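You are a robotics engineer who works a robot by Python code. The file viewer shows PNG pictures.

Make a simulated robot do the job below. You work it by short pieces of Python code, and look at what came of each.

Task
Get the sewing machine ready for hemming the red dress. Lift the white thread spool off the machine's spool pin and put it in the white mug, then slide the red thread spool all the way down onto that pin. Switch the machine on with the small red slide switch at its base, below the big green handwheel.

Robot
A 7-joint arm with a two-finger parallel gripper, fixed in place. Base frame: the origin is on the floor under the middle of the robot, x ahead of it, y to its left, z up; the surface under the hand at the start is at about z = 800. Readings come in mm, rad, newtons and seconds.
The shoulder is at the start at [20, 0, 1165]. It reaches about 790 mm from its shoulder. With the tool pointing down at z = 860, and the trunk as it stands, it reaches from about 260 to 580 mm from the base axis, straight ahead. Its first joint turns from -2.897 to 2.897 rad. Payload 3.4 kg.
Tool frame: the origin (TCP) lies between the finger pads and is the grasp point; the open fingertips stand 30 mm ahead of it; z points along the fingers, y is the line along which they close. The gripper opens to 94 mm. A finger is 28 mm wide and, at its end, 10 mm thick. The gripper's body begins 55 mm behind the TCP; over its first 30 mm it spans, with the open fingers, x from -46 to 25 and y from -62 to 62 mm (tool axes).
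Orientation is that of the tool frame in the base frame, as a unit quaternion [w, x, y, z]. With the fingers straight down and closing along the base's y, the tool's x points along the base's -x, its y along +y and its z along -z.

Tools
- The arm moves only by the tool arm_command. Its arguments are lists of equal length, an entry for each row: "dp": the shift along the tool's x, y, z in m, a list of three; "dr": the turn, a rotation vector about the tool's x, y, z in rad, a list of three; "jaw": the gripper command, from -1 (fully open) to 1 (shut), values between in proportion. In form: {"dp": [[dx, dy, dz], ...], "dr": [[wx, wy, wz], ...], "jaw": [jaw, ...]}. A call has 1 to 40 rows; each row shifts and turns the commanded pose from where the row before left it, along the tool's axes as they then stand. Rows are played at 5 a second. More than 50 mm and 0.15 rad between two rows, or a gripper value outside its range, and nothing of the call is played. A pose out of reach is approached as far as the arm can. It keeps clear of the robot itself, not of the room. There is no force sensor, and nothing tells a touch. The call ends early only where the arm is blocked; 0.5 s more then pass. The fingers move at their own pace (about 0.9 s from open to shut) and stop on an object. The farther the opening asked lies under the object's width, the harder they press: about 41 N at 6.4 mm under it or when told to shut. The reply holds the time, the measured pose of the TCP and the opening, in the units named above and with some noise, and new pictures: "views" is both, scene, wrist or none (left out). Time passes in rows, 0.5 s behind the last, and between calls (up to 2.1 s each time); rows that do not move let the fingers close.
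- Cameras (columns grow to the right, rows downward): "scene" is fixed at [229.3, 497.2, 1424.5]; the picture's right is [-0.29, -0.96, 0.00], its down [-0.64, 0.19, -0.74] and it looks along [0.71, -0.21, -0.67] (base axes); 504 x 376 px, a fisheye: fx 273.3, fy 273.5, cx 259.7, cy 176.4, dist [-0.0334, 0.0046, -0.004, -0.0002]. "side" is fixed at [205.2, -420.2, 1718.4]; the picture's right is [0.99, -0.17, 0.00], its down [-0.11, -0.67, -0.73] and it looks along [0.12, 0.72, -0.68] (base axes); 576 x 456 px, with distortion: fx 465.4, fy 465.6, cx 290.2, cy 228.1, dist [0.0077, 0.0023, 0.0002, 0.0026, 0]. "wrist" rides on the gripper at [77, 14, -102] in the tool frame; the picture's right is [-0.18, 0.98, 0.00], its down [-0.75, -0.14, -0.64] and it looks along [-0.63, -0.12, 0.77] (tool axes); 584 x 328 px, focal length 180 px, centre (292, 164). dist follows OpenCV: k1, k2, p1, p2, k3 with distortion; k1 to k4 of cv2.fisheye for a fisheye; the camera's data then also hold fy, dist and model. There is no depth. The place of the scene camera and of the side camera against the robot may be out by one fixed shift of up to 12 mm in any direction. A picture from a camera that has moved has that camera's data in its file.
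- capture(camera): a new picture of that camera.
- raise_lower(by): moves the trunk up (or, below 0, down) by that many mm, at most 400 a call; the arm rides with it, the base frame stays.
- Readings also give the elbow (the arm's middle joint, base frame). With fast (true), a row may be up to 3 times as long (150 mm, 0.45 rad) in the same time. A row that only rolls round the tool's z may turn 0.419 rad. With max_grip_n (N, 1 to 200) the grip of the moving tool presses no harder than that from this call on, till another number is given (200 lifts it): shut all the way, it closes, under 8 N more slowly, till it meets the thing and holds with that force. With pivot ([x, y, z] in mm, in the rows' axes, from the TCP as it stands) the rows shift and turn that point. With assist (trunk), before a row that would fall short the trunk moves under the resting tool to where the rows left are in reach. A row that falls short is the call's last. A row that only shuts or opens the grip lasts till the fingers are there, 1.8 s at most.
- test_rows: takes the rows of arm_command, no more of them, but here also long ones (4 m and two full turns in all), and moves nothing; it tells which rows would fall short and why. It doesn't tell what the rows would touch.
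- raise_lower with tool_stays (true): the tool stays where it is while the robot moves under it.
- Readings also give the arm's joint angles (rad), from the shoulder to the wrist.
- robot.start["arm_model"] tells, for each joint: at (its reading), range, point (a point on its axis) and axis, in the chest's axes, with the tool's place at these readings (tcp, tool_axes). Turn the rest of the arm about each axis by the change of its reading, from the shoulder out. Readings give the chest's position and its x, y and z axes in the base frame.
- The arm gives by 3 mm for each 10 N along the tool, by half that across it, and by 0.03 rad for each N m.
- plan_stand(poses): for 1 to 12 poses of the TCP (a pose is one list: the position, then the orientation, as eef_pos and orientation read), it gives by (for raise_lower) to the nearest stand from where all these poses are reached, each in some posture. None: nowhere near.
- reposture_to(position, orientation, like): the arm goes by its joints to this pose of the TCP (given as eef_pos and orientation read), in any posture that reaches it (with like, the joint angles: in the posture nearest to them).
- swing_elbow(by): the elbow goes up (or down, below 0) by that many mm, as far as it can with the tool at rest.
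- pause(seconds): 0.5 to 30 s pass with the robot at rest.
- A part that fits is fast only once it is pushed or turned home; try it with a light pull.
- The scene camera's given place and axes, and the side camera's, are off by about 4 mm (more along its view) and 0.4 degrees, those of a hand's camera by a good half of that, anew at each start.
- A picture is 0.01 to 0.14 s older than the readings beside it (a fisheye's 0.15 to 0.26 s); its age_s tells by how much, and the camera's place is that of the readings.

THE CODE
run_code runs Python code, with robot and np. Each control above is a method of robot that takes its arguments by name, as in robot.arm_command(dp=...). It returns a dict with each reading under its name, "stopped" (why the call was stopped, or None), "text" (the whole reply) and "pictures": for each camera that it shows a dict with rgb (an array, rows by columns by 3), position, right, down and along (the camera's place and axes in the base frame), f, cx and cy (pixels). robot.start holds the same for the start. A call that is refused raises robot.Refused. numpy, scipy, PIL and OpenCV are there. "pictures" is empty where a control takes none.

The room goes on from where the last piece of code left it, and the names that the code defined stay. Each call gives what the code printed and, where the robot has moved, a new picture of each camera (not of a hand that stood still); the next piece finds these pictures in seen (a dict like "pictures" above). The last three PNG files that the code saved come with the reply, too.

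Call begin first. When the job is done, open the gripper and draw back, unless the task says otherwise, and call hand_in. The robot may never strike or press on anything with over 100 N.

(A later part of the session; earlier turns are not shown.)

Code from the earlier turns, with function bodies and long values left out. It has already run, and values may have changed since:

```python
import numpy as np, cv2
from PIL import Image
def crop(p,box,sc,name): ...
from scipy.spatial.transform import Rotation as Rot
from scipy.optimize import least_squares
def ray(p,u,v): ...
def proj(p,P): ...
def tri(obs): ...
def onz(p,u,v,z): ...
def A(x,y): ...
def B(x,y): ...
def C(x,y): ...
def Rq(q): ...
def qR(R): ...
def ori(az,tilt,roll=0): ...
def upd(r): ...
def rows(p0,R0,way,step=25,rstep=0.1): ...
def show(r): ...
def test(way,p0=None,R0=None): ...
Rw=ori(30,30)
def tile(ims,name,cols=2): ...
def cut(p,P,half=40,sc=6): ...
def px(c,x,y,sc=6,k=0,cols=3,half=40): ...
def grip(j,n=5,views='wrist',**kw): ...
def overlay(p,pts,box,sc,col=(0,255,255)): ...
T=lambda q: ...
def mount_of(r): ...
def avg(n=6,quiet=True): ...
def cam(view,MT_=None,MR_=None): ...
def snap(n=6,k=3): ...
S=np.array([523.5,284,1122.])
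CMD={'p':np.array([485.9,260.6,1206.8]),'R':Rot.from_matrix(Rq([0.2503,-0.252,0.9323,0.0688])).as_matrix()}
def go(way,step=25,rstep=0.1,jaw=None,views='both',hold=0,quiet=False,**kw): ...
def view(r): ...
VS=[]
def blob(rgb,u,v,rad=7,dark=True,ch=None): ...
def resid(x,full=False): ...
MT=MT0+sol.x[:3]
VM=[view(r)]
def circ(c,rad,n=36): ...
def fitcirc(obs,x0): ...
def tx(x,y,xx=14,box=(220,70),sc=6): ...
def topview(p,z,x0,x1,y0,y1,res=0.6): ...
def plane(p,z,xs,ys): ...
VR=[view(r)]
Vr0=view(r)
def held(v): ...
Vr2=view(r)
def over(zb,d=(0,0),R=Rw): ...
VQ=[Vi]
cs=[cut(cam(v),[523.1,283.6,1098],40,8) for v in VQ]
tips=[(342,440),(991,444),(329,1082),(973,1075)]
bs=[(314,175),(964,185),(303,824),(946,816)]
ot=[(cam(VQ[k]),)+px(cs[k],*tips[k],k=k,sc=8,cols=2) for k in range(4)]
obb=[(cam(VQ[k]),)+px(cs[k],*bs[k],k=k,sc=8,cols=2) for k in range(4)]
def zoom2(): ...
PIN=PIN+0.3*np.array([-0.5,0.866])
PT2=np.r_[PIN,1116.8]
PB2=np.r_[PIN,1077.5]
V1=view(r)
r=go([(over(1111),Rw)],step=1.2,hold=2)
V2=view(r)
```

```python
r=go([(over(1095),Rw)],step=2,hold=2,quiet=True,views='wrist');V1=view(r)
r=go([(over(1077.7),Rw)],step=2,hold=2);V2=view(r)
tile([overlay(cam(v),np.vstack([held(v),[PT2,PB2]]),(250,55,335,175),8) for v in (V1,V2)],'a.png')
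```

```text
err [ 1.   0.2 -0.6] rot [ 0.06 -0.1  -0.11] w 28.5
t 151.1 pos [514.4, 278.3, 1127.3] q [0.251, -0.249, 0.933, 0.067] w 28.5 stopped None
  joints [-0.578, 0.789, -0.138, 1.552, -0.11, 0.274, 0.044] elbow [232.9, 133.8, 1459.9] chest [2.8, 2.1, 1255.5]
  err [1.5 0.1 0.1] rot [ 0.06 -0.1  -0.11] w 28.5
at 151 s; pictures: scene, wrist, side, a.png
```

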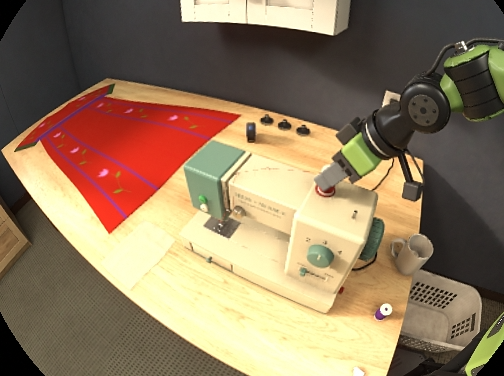

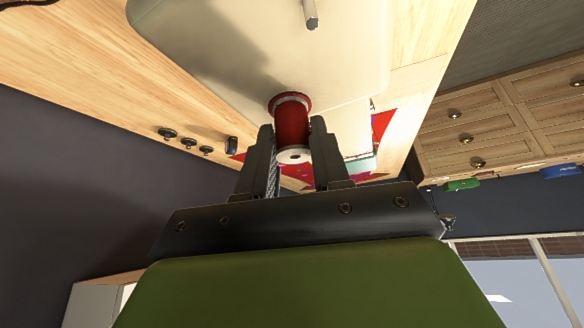

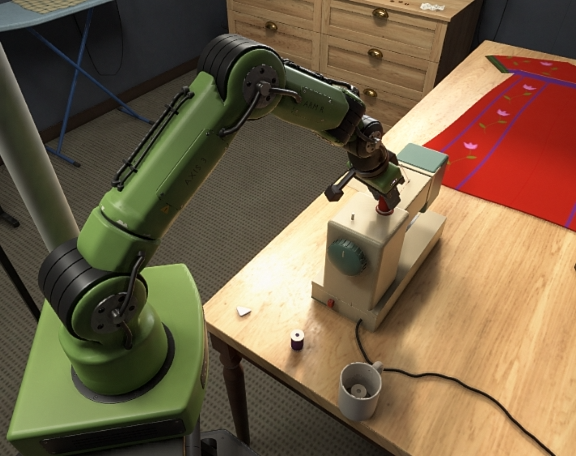

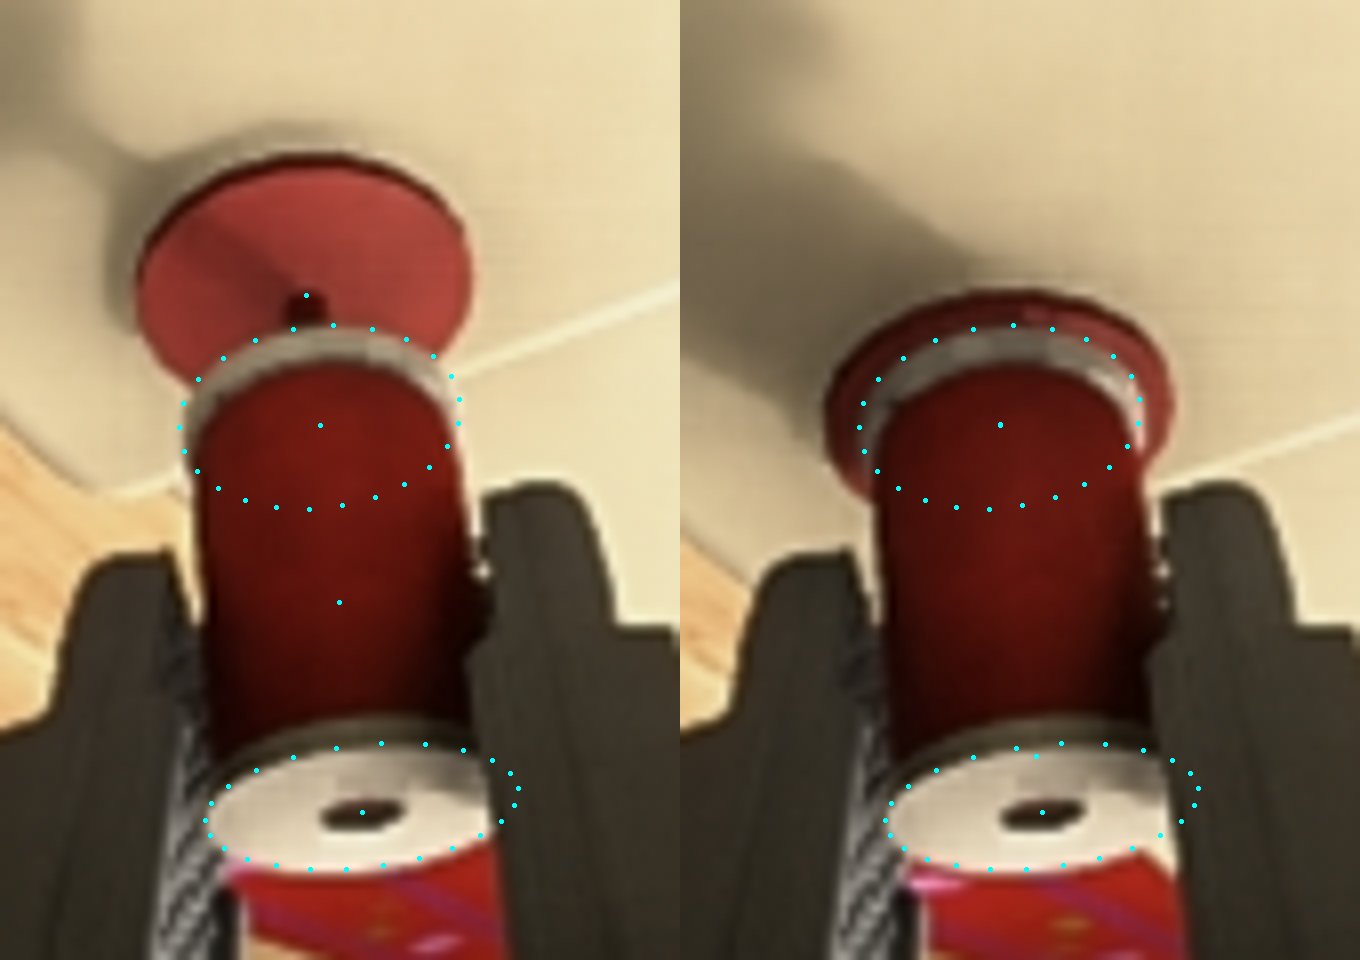

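```python
r=go([(over(1076.6),Rw)],step=1,hold=2,quiet=True,views='none')
r=grip(-0.4,n=6)
r=go([(over(1110),Rw)],step=6,quiet=True,views='none')
d=np.array([-2,-0.5,-1.2])
r=go([(S+d+[0,0,75],Rw)],step=10,hold=2,quiet=True,views='wrist');Va=view(r)
r=go([(S+d+[-30,-15,60],ori(30,50))],step=10,hold=2);Vb=view(r)
cs=[cut(cam(v),np.array([523.5,284,1102])+dd,45,6) for v,dd in ((VS[0],0),(Va,d),(VS[4],0),(Vb,d))]
tile([c[0] for c in cs],'a.png',2)
```

```text
err [1.5 0.2 1.2] rot [ 0.17 -0.21  0.04] w 28.5
t 154.0 pos [515.3, 278.4, 1126.4] q [0.251, -0.25, 0.933, 0.067] w 65.5 stopped None
  joints [-0.579, 0.791, -0.138, 1.552, -0.108, 0.272, 0.044] elbow [234.2, 132.1, 1457.4] chest [3.0, 2.3, 1255.4]
  err [ 0.3 -0.4  0.1] rot [ 0.03 -0.11 -0.01] w 65.5
  err [ 1.3  0.3 -0.6] rot [ 0.03 -0.11 -0.01] w 65.5
t 158.1 pos [492.0, 268.3, 1181.2] q [0.41, -0.235, 0.875, 0.109] w 65.5 stopped None
  joints [-0.602, 0.595, -0.138, 1.943, -0.079, -0.272, 0.016] elbow [196.9, 112.8, 1503.2] chest [2.6, 2.1, 1255.4]
  err [ 0.5 -0.2  0.4] rot [-0.01 -0.21  0.01] w 65.5
at 158 s; pictures: scene, wrist, side, a.png
```

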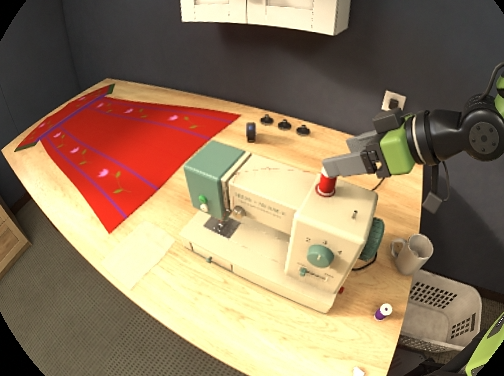

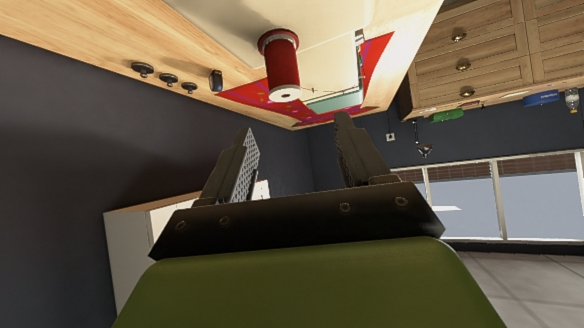

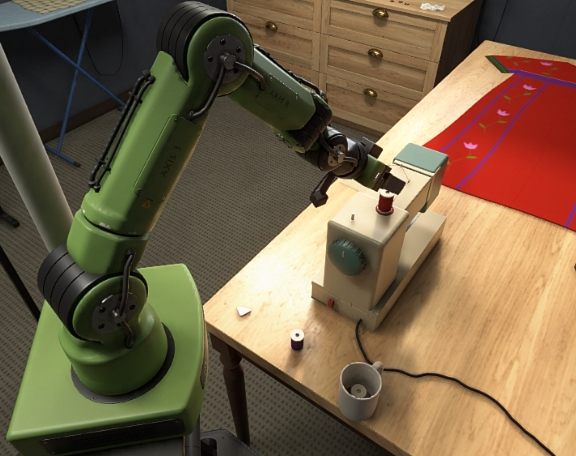

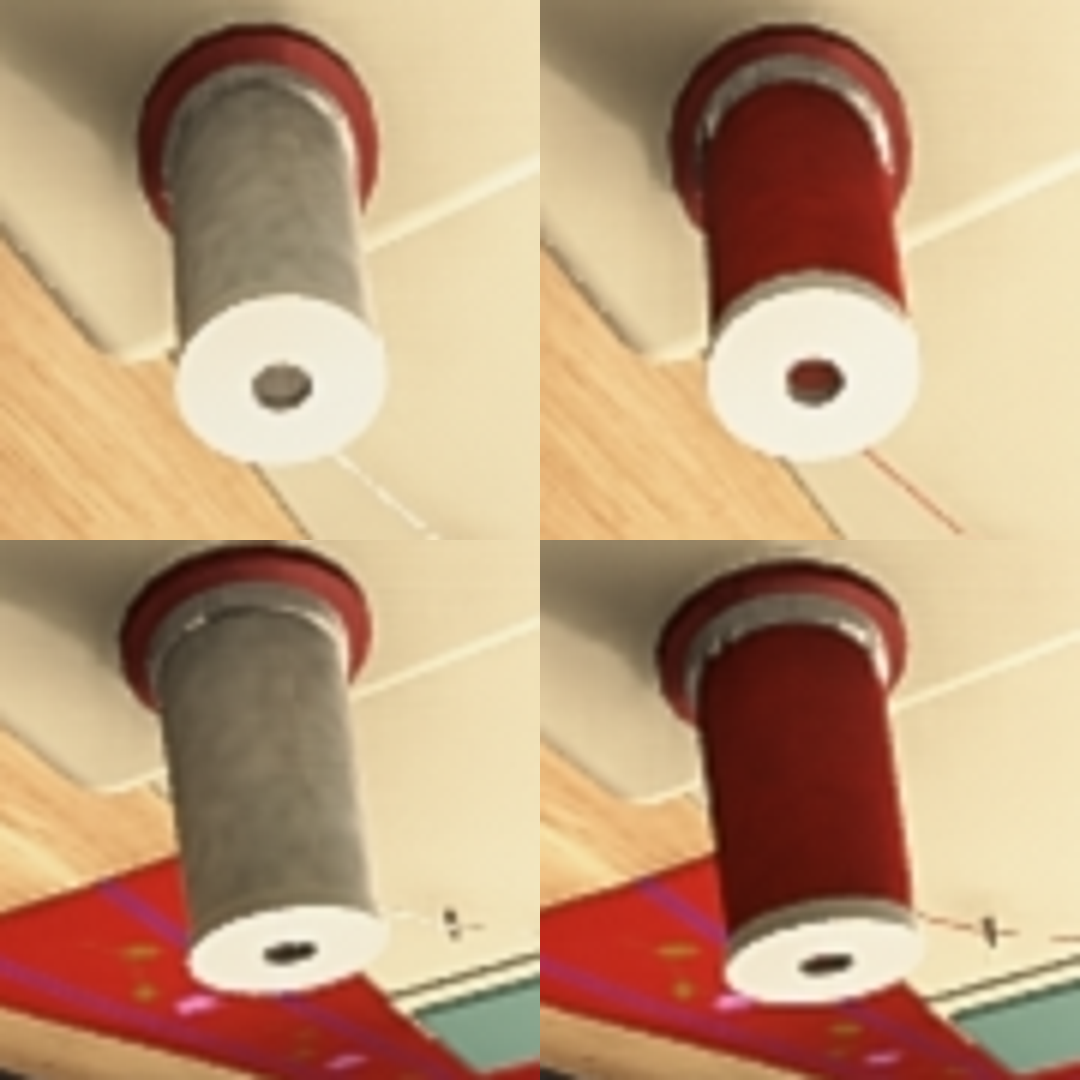

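```python
SWI=np.array([411,242,837.])
vs=[VR[0],VR[1],VR[2],VR[3],VR[4],Vr0,Vr2,VM[0]]
cs=[cut(cam(v),SWI,45,5) for v in vs]
tile([c[0].rotate(180) for c in cs],'a.png',4)
```

```text
at 158 s; pictures: a.png
```

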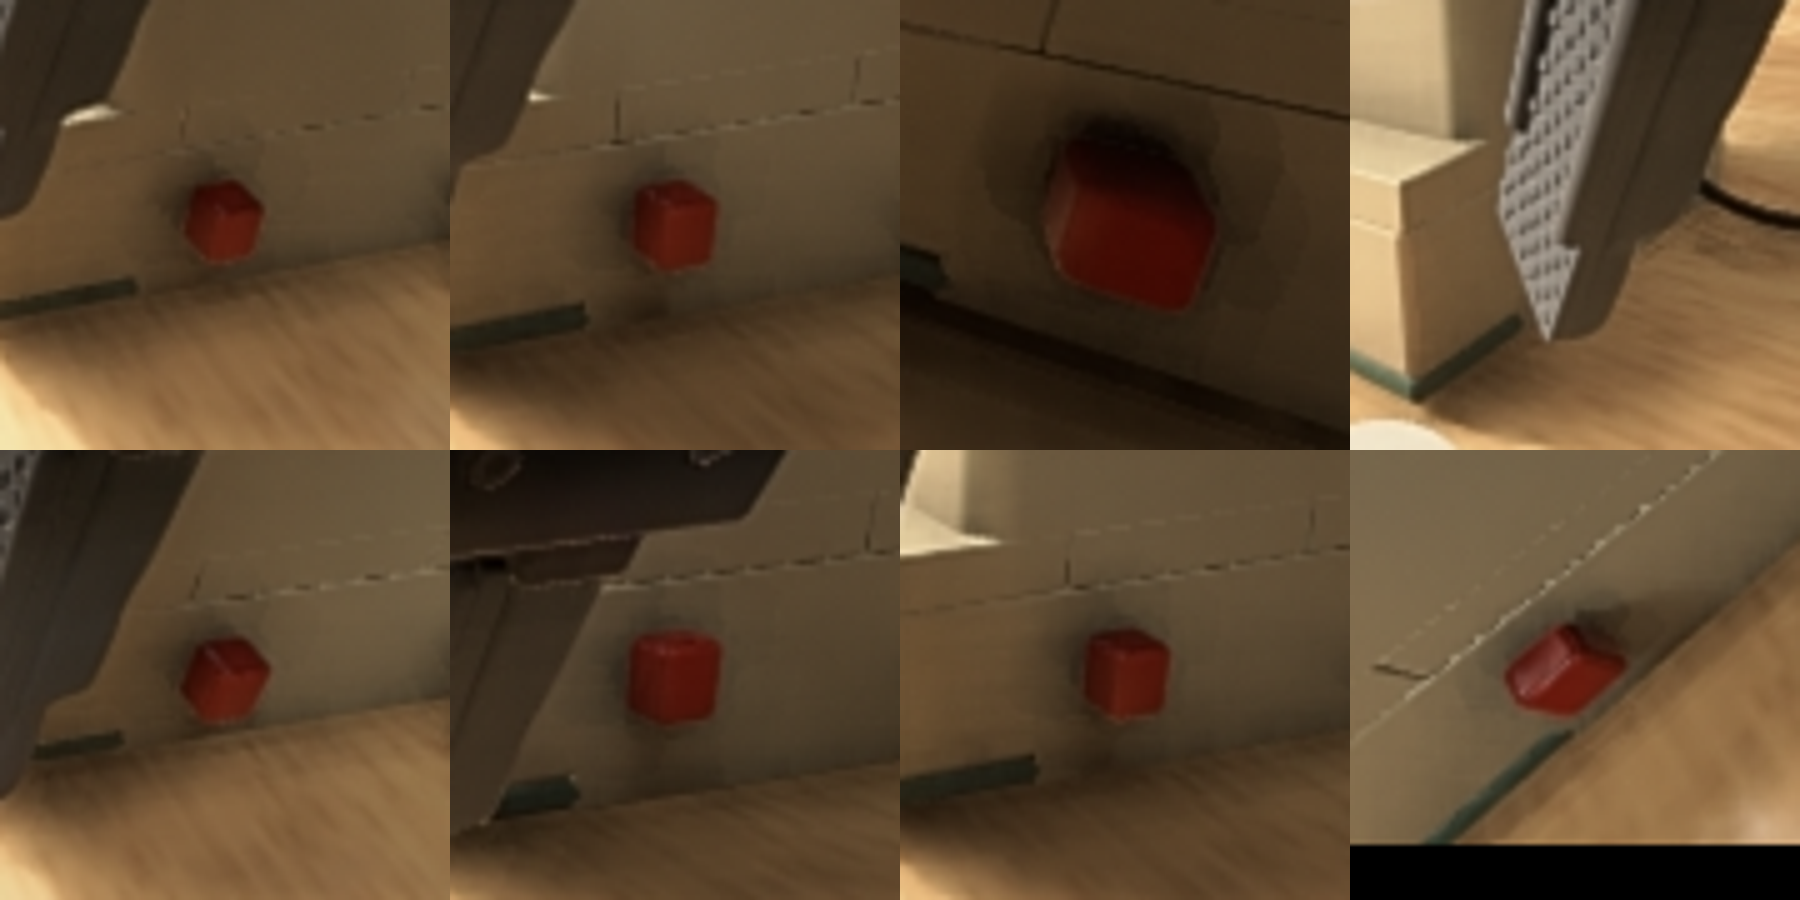

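```python
def pxr(k,x,y,half=45,sc=5,cols=4):
    x-=(k%cols)*2*half*sc;y-=(k//cols)*2*half*sc
    x=2*half*sc-1-x;y=2*half*sc-1-y
    return (cam(vs[k]),cs[k][1][0]+(x+.5)/sc-.5,cs[k][1][1]+(y+.5)/sc-.5)
print('centre',tri([pxr(0,224,222),pxr(1,675,226),pxr(2,1130,225),pxr(4,225,680),pxr(5,675,678),pxr(6,1128,676),pxr(7,1565,672)]))
print('tickL',tri([pxr(0,183,148),pxr(1,618,143),pxr(2,1044,52),pxr(4,193,603),pxr(6,1069,588),pxr(7,1425,677)]))
print('tickR',tri([pxr(1,855,102),pxr(5,868,552),pxr(6,1312,548)]))
print('stripe end',tri([pxr(0,136,287),pxr(1,586,315),pxr(2,945,275),pxr(4,123,738),pxr(5,578,790),pxr(6,1036,768),pxr(7,1572,735)]))
nF=np.array([-0.698,-0.716,0]);tF=np.array([0.716,-0.698,0])
Rk=ori(45.7,38)
lookS=SWI+nF*55+[0,0,45]
way=[(np.array([400,220,1230.]),ori(35,35)),(np.array([300,190,1200.]),ori(40,30)),(np.array([300,190,1000.]),ori(45.7,30)),(lookS+nF*20+[0,0,20],Rk),(lookS,Rk)]
test(way,CMD['p'],CMD['R'])
```

```text
centre (array([410.3, 241.4, 837. ]), [0.8, 0.3, 0.7, 1.0, 0.7, 1.2, 1.9])
tickL (array([408.2, 254.2, 856.9]), [0.7, 0.7, 0.1, 1.3, 0.9, 2.0])
tickR (array([455.7, 211.4, 854.8]), [0.6, 0.2, 0.7])
stripe end (array([404.8, 257.4, 810.8]), [0.9, 0.5, 0.6, 0.7, 0.5, 0.4, 0.2])
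would fall short: row 9 (row 9: joint 4 at its end (1 is at the shoulder); short by 51.0 mm and 0.017 rad; another posture of the arm reaches the last pose; with assist the robot looks for a place from which the rows are in reach)
at 158 s; pictures: scene, wrist, side
```

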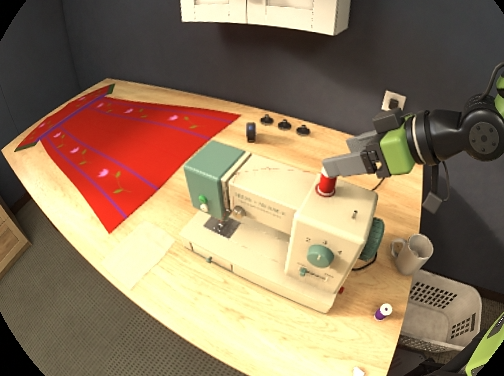

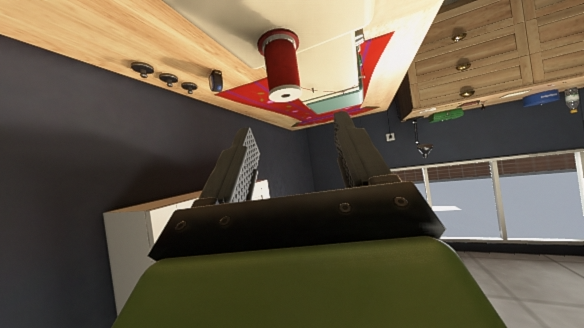

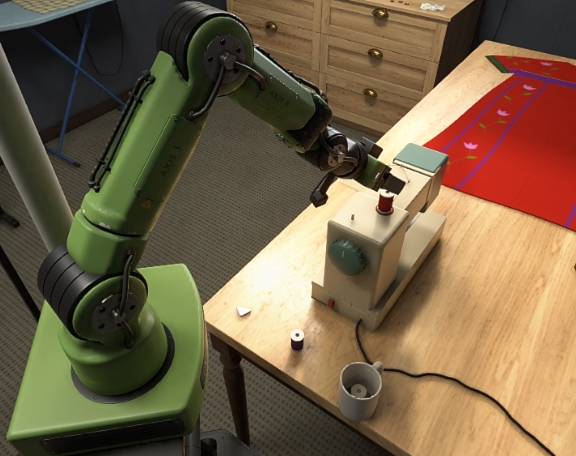

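```python
hw,res=tri([B(492,495),C(528,425)]);print('handwheel mark',hw,res,'out of face',(hw-np.array([408.2,254.2,0]))@nF, 'along',(hw-SWI)@tF)
print('switch out',(np.array([410.3,241.4,0])-[408.2,254.2,0])@nF,(np.array([410.3,241.4,0])-[404.8,257.4,0])@nF)
print('col face',(np.array([399.7,270.6,0])-[408.2,254.2,0])@nF)
lookS=SWI+nF*70+[0,0,55]
way=[(np.array([440,250,1235.]),ori(33,35)),(np.array([290,270,1200.]),ori(42,18)),(np.array([285,250,1000.]),ori(45.7,15)),(np.array([310,200,930.]),ori(45.7,25)),(lookS,Rk)]
test(way,CMD['p'],CMD['R'])
```

```text
handwheel mark [ 414.8  204.4 1041.5] [2.6, 2.6] out of face 31.049999999999972 along 28.965600000000002
switch out 7.698999999999971 7.61699999999998
col face -5.809400000000024
every row is in reach
at 158 s; pictures: scene, wrist, side
```

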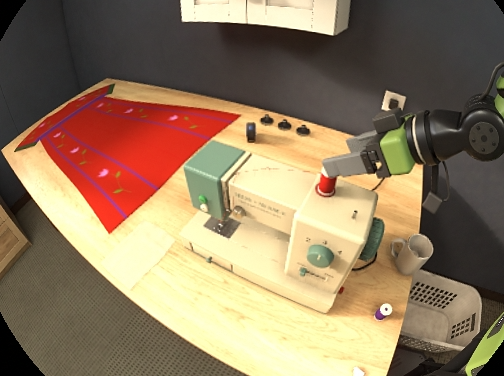

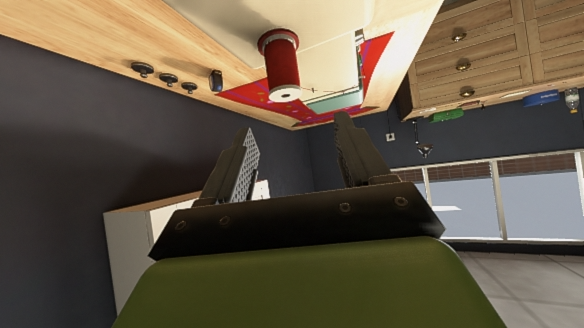

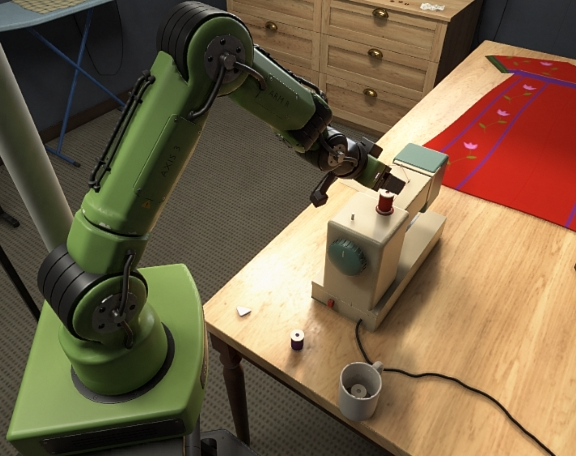

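```python
r=go(way[:3],quiet=True,views='none',jaw=-0.6)
r=go(way[3:],step=15,hold=2);VW=[view(r)]
def enh(im):
    a=np.asarray(im).astype(float);a=(a/np.percentile(a,99.5)).clip(0,1)**0.8;return Image.fromarray((a*255).astype(np.uint8))
enh(cut(cam(VW[0]),SWI,65,8)[0].rotate(180)).save('a.png')
```

```text
err [ 1.5  1.7 -1. ] rot [ 0.05 -0.32  0.  ] w 74.9
t 165.3 pos [364.5, 192.2, 891.4] q [0.301, -0.369, 0.871, 0.124] w 74.9 stopped None
  joints [-0.234, 1.33, 0.021, 2.152, -0.494, -0.862, -0.86] elbow [333.7, 72.5, 1300.8] chest [2.7, 2.0, 1255.0]
  err [ 2.4  0.3 -0.6] rot [-0.26 -0.24  0.1 ] w 74.9
at 165 s; pictures: scene, wrist, side, a.png
```

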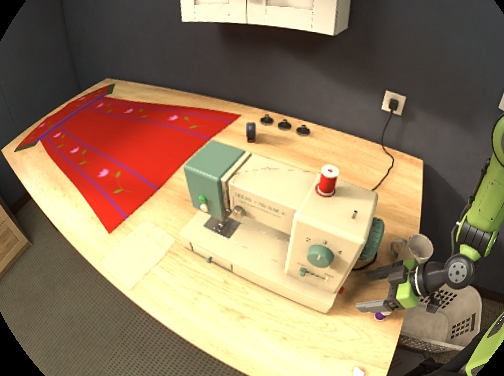

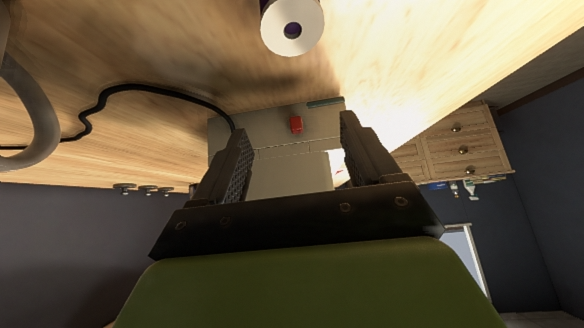

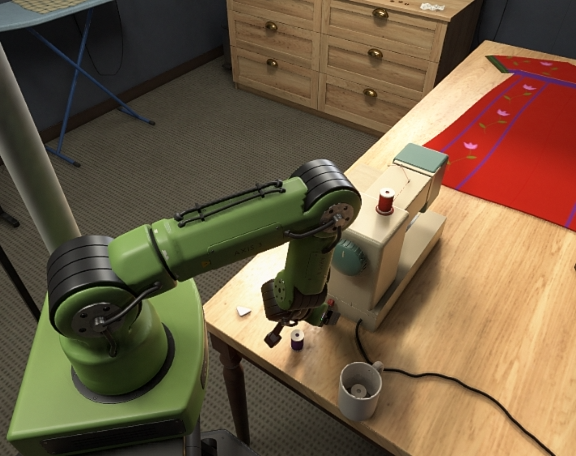

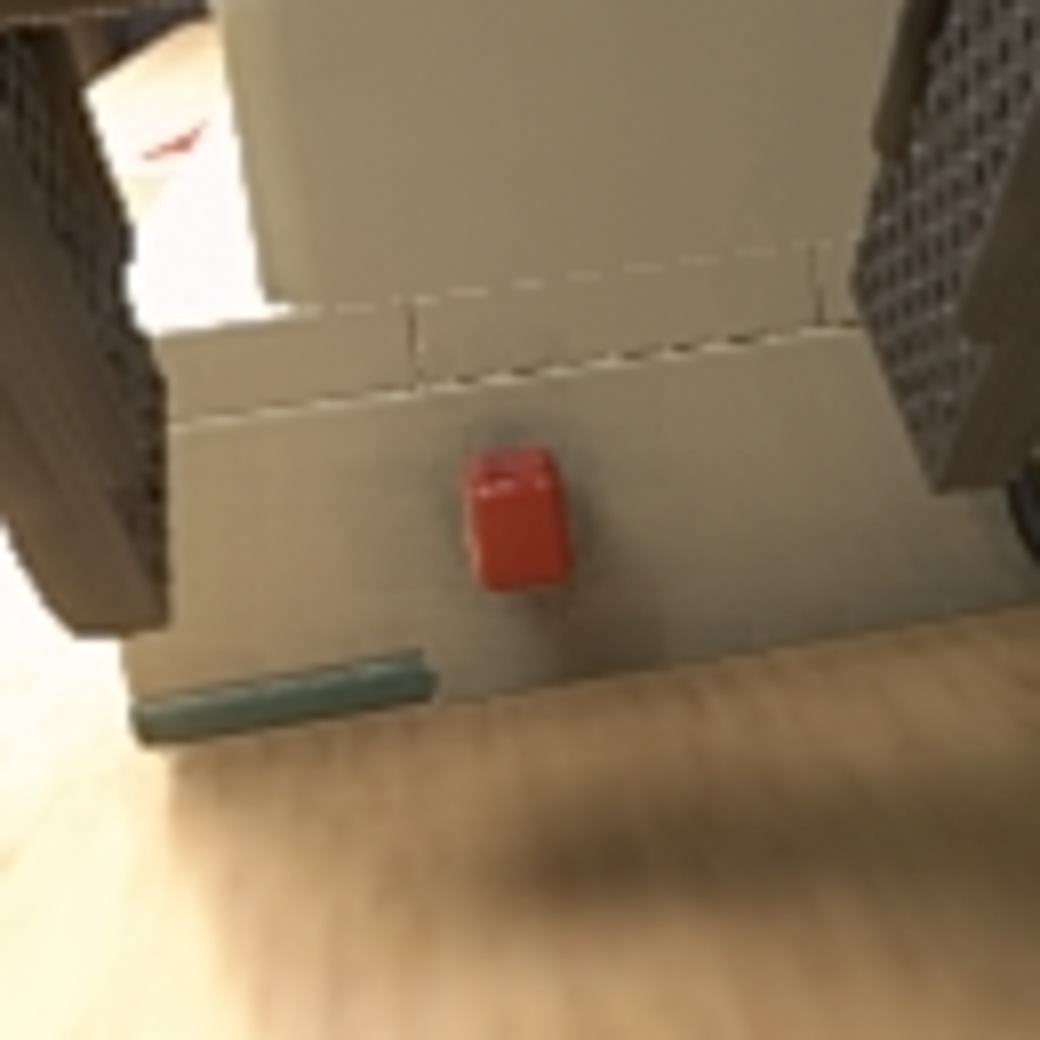

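```python
pl=[(SWI+nF*50+[0,0,40],Rk),(SWI+nF*58+tF*25+[0,0,45],ori(60,33)),(SWI+nF*58-tF*25+[0,0,45],ori(25,33))]
test(pl,CMD['p'],CMD['R'])
for p_,R in pl:
    r=go([(p_,R)],step=10,rstep=0.07,hold=2,quiet=True,views='wrist');VW.append(view(r))
cs=[cut(cam(v),SWI,40,8) for v in VW]
tile([enh(c[0]) for c in cs],'a.png',2)
```

```text
every row is in reach
  err [ 1.7  1.1 -0.4] rot [-0.3  -0.14  0.11] w 74.9
  err [ 2.   1.  -1.4] rot [0.35 0.02 0.2 ] w 74.9
  err [ 1.   0.4 -1.4] rot [ 0.25 -0.29 -0.  ] w 74.9
at 170 s; pictures: scene, wrist, side, a.png
```

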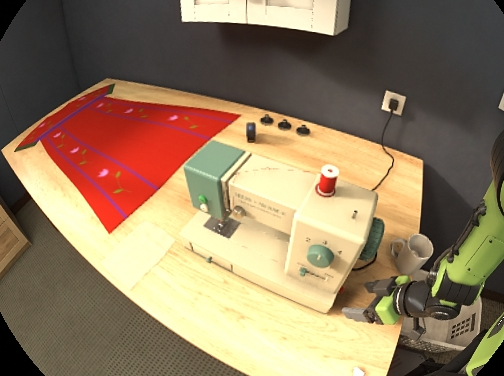

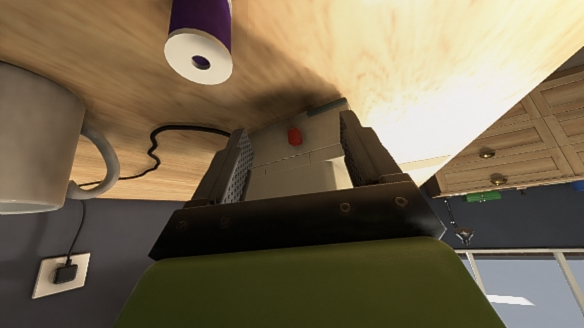

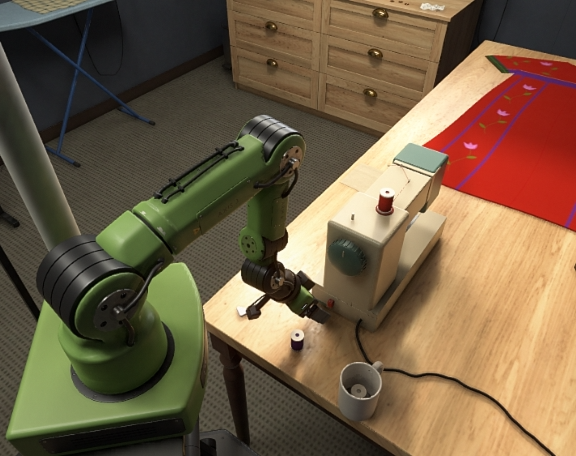

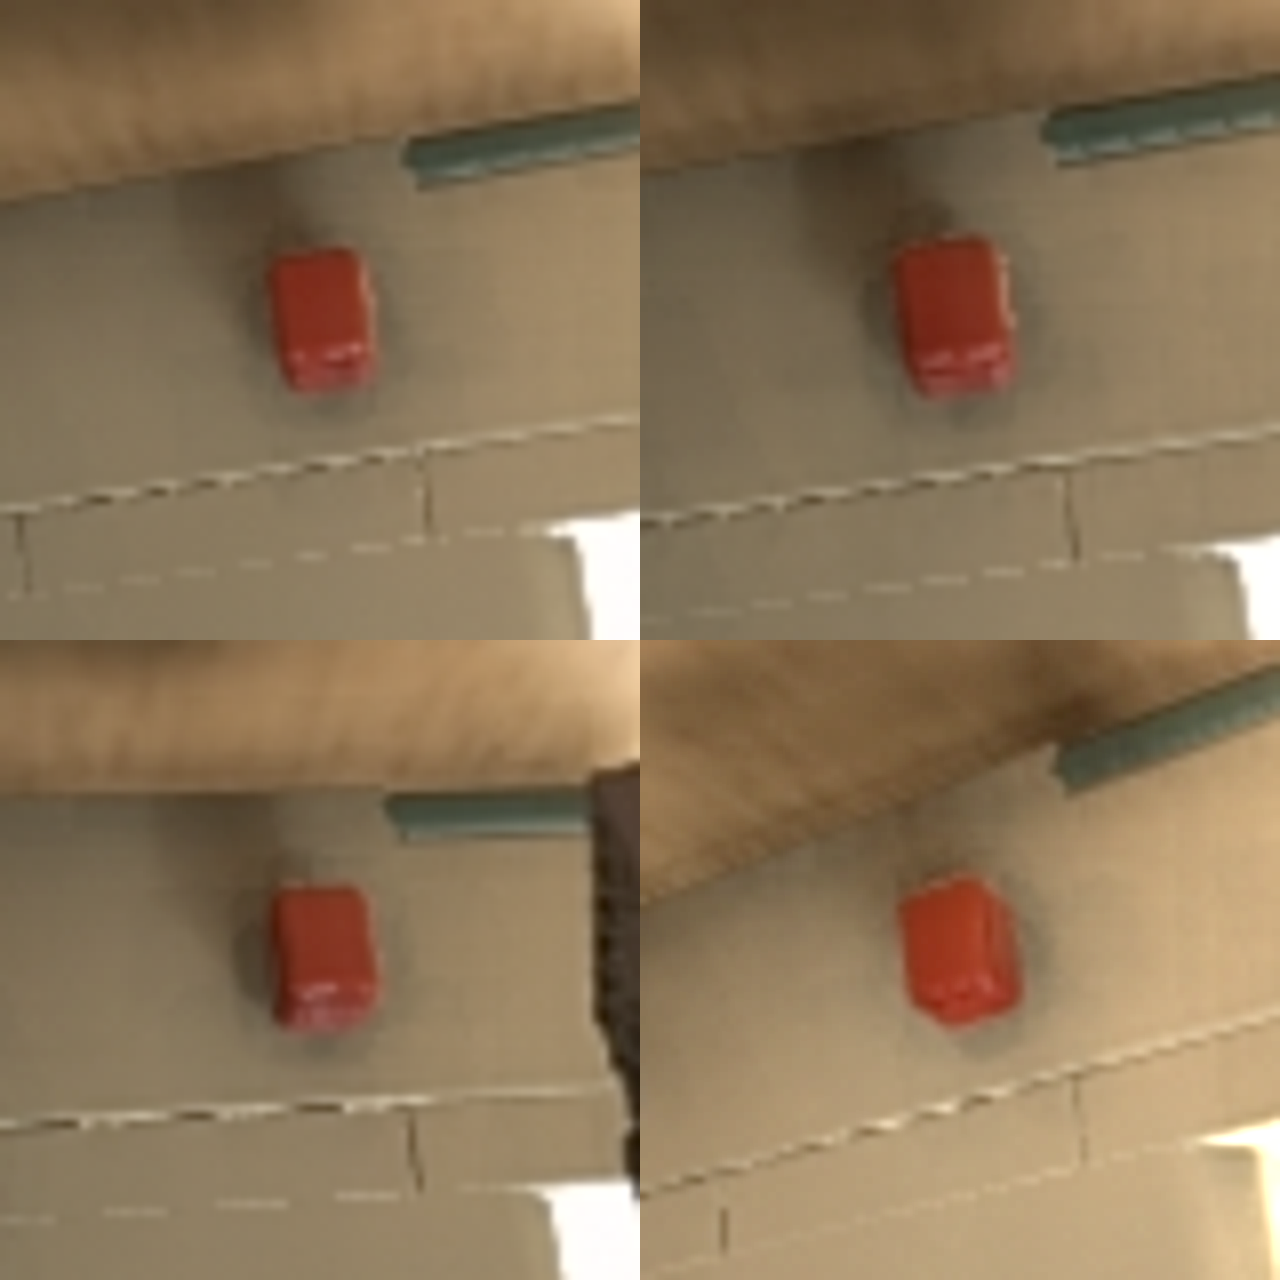

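```python
def redmask(p,P,half=26,up=6):
    u,v=proj(p,P);u=int(round(u));v=int(round(v))
    a=np.asarray(Image.fromarray(p['rgb']).crop((u-half,v-half,u+half,v+half)).resize((2*half*up,)*2,Image.BICUBIC)).astype(float)
    m=((a[...,0]-a[...,1])/(a[...,0]+a[...,1]+10)>0.30).astype(np.uint8)
    n,lab,st,ce=cv2.connectedComponentsWithStats(m);k=1+np.argmax(st[1:,4])
    yy,xx=np.nonzero(lab==k);return np.stack([u-half+(xx+.5)/up-.5,v-half+(yy+.5)/up-.5],1)
an=np.linspace(0,2*np.pi,16,endpoint=False);DD=np.stack([np.cos(an),np.sin(an)])
def boxpts(c,h,rad=2):
    return np.array([c+a*(h[0]-rad)*tF+b*(h[1]-rad)*nF+np.array([0,0,e*(h[2]-rad)]) for a in(-1,1) for b in(-1,1) for e in(-1,1)])
sph=Rot.random(150,random_state=0).apply([0,0,1.])
def boxs(c,h,rad=2): return (boxpts(c,h,rad)[:,None]+rad*sph[None]).reshape(-1,3)
def fitbox(views,offs=None):
    sup=[(redmask(cam(v),SWI)@DD).max(0) for v in views]
    def f(x): return np.concatenate([(proj(cam(v),boxs(x[:3],x[3:6]))@DD).max(0)-s_ for v,s_ in zip(views,sup)])
    so=least_squares(f,np.r_[SWI,6,6,9],diff_step=None);return so.x.round(1),np.std(so.fun).round(2)
print('new',fitbox(VW));print('old',fitbox([VR[0],VR[1],VR[2],VR[4],Vr0,Vr2]));print('mug',fitbox(VM[:1]+[VR[0],VR[1],VR[4]]))
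def Q(k,x,y): return (cam(VW[k]),)+px(cs[k],x,y,k=k,sc=8,cols=2)
tl=tri([Q(0,423,452),Q(1,1066,470),Q(2,410,1102),Q(3,1076,1075)]);print('tickL',tl)
tl2=tri([Q(0,431,540),Q(1,1078,562),Q(2,421,1193),Q(3,1086,1166)]);print('tickL top',tl2)
tr=tri([Q(0,19,513),Q(3,723,1178)]);print('tickR',tr)
```

```text
new (array([411.9, 241.4, 835.5,   6.2,   5.9,   8.2]), np.float64(0.23))
old (array([411.4, 241.9, 836.4,   6.5,   6.1,   8.2]), np.float64(0.58))
mug (array([410.1, 242.1, 837.5,   6.1,   6.1,   8.1]), np.float64(0.61))
tickL (array([408.7, 255. , 855.4]), [0.2, 0.9, 0.6, 0.3])
tickL top (array([409.1, 254.9, 868.4]), [0.3, 0.2, 0.2, 0.2])
tickR (array([453.2, 212.9, 854.7]), [0.1, 0.1])
at 170 s; pictures: none, as the robot has not moved
```

```python
nF=np.array([-np.cos(np.radians(46)),-np.sin(np.radians(46)),0]);tF=np.array([-nF[1],nF[0],0]);print(nF,tF)
SC=np.array([411.8,241.4,835.6]);FP=np.array([408.9,255,0])
Rk=ori(46,34)
corner=SC-nF*((SC-FP)@nF)+nF*4.0+[0,0,-1]
GS=corner-Rk@np.array([-14,0,30.]);print(GS,'cam',GS+Rk@MT)
r=go([(GS+nF*25+[0,0,25],Rk)],step=10,rstep=0.07,jaw=0.25,hold=1,quiet=True,views='none')
r=go([(GS+nF*14,Rk)],step=5,hold=2);Vs0=view(r)
def swim(v,c=None):
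    c=SC if c is None else c
    return overlay(cam(v),np.vstack([boxpts(c,(6,6,8),0),[tl[0],tl2[0]]]),(235,95,355,205),8)
swim(Vs0).save('a.png')
def zoom3():
    a=robot.capture(camera='scene')['pictures']['scene'];b=robot.capture(camera='side')['pictures']['side']
    tile([Image.fromarray(a['rgb']).crop((310,210,450,350)).resize((840,840),Image.BICUBIC),Image.fromarray(b['rgb']).crop((250,235,390,375)).resize((840,840),Image.BICUBIC)],'b.png')
zoom3()
```

```text
[-0.69465837 -0.7193398   0.        ] [ 0.7193398  -0.69465837  0.        ]
[394.70181703 223.69431322 851.64242653] cam [301.30767835 146.53947628 892.31461654]
  err [ 2.1 -0.2 -0. ] rot [ 0.08 -0.2  -0.09] w 38.8
t 174.3 pos [386.5, 214.2, 851.1] q [0.27, -0.374, 0.88, 0.115] w 35.6 stopped None
  joints [-0.368, 1.405, -0.016, 1.915, -0.335, -0.705, -0.579] elbow [322.0, 115.6, 1279.1] chest [2.6, 1.6, 1257.8]
  err [ 1.5  0.6 -0.5] rot [ 0.11 -0.07  0.06] w 35.6
at 174 s; pictures: scene, wrist, side, a.png, b.png
```

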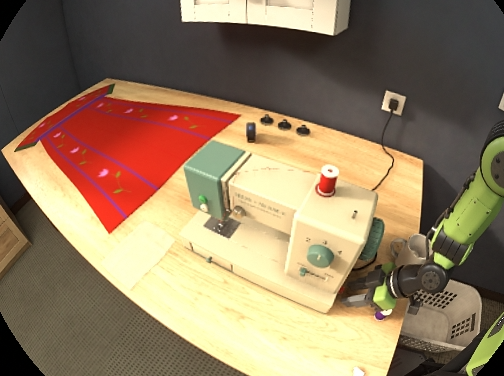

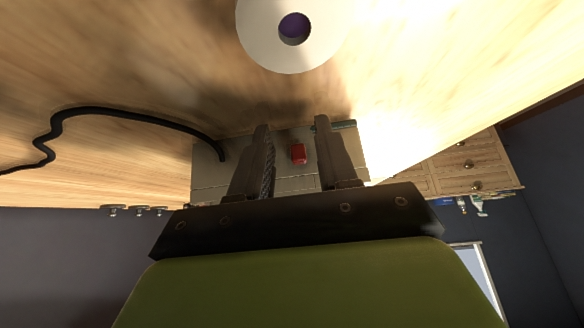

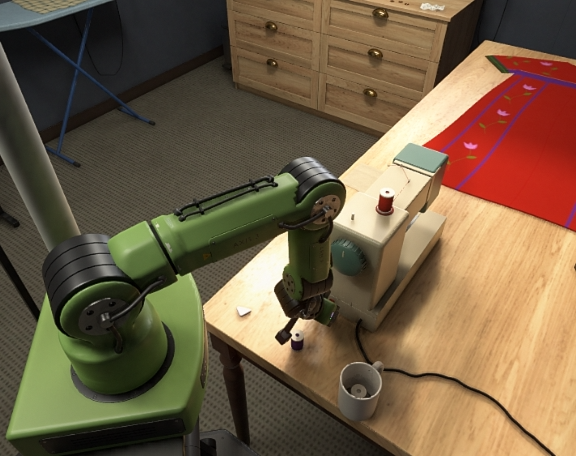

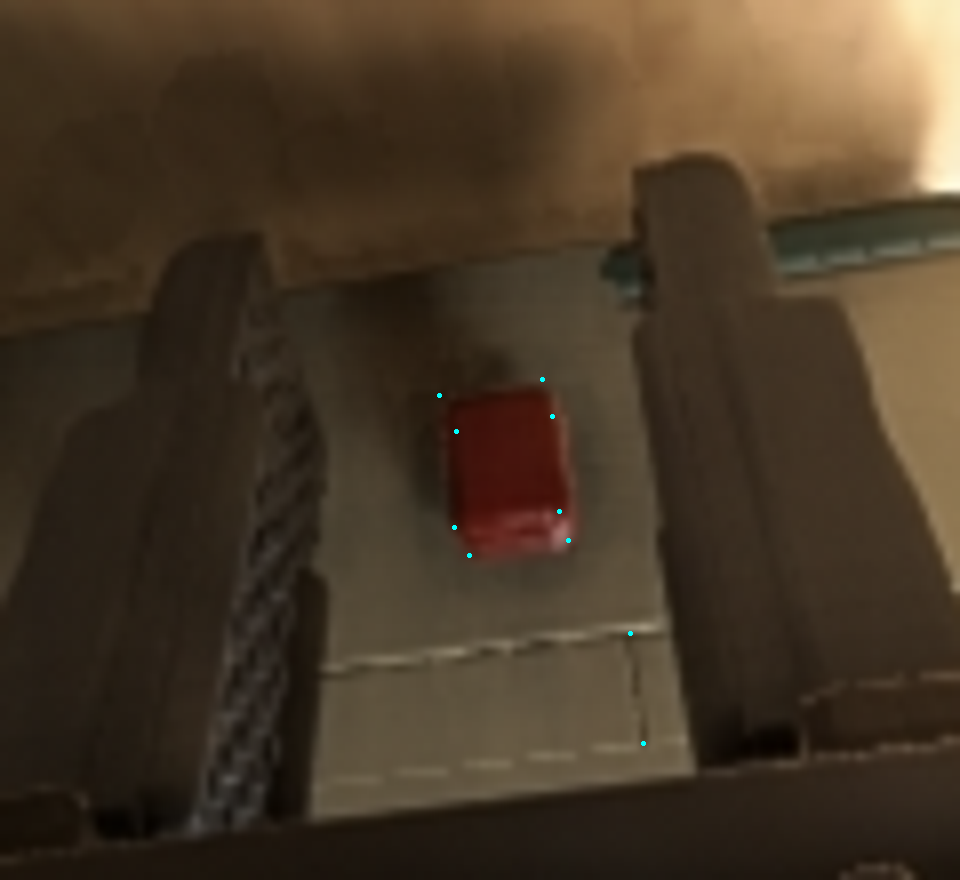

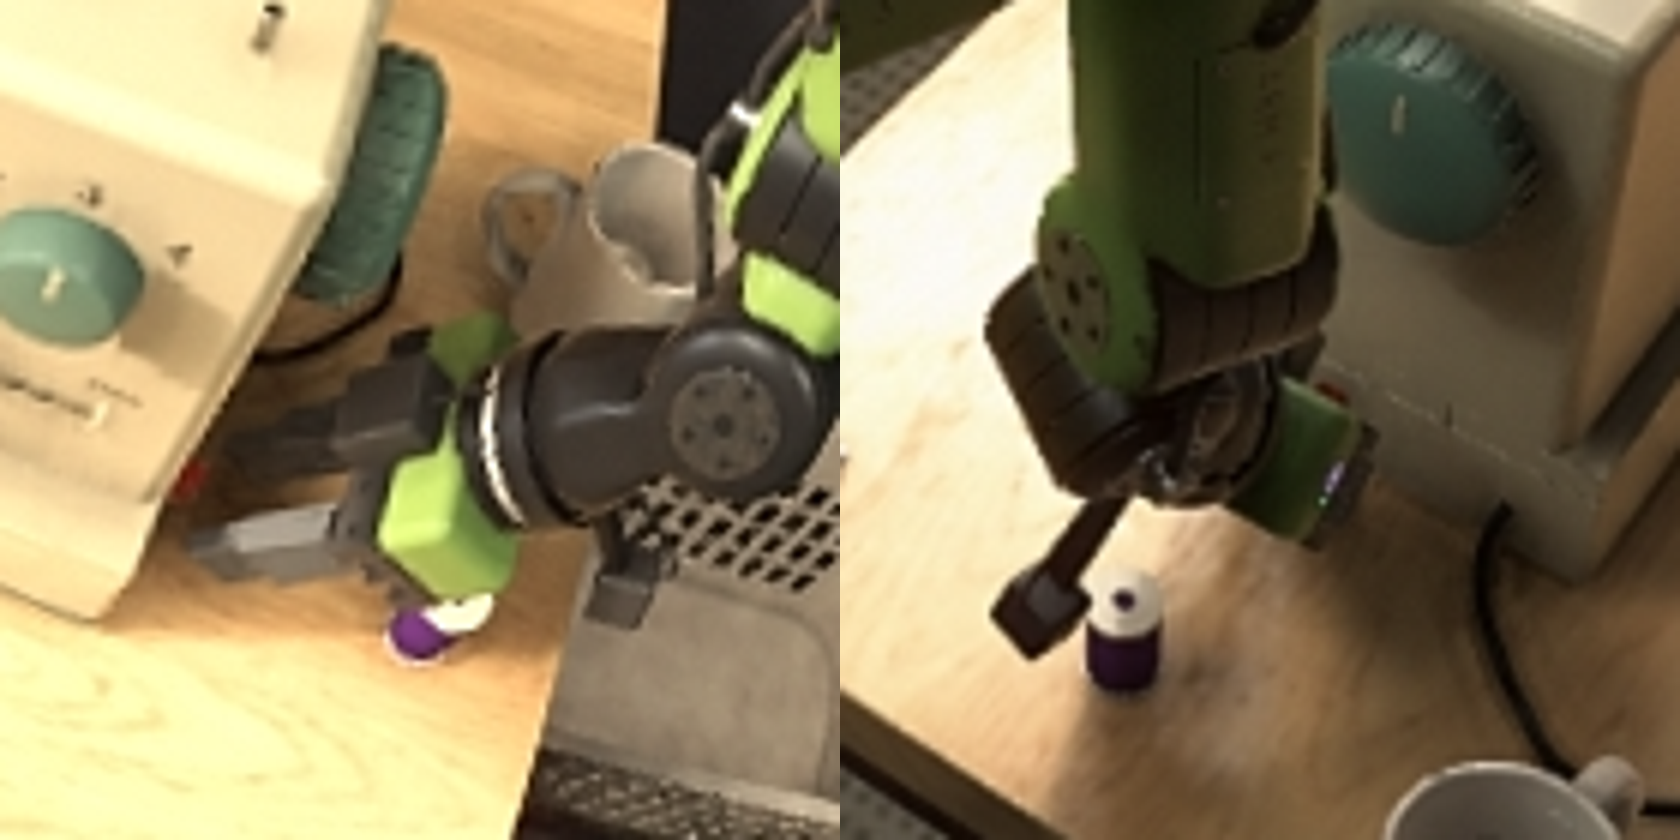

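```python
GS=GS-tF*0.4
r=go([(GS,Rk)],step=2.5,hold=2,quiet=True,views='wrist');Vs1=view(r)
r=grip(1.0,n=8,max_grip_n=10);Vs2=view(r)
tile([swim(Vs1),swim(Vs2)],'a.png');zoom3()
```

```text
err [ 1.9  0.9 -0.3] rot [ 0.18 -0.16 -0.06] w 35.6
t 179.4 pos [395.9, 224.7, 851.1] q [0.268, -0.373, 0.881, 0.115] w 14.0 stopped None
  joints [-0.386, 1.401, -0.007, 1.864, -0.297, -0.654, -0.531] elbow [317.9, 124.9, 1278.9] chest [2.5, 1.6, 1257.8]
at 179 s; pictures: scene, wrist, side, a.png, b.png
```

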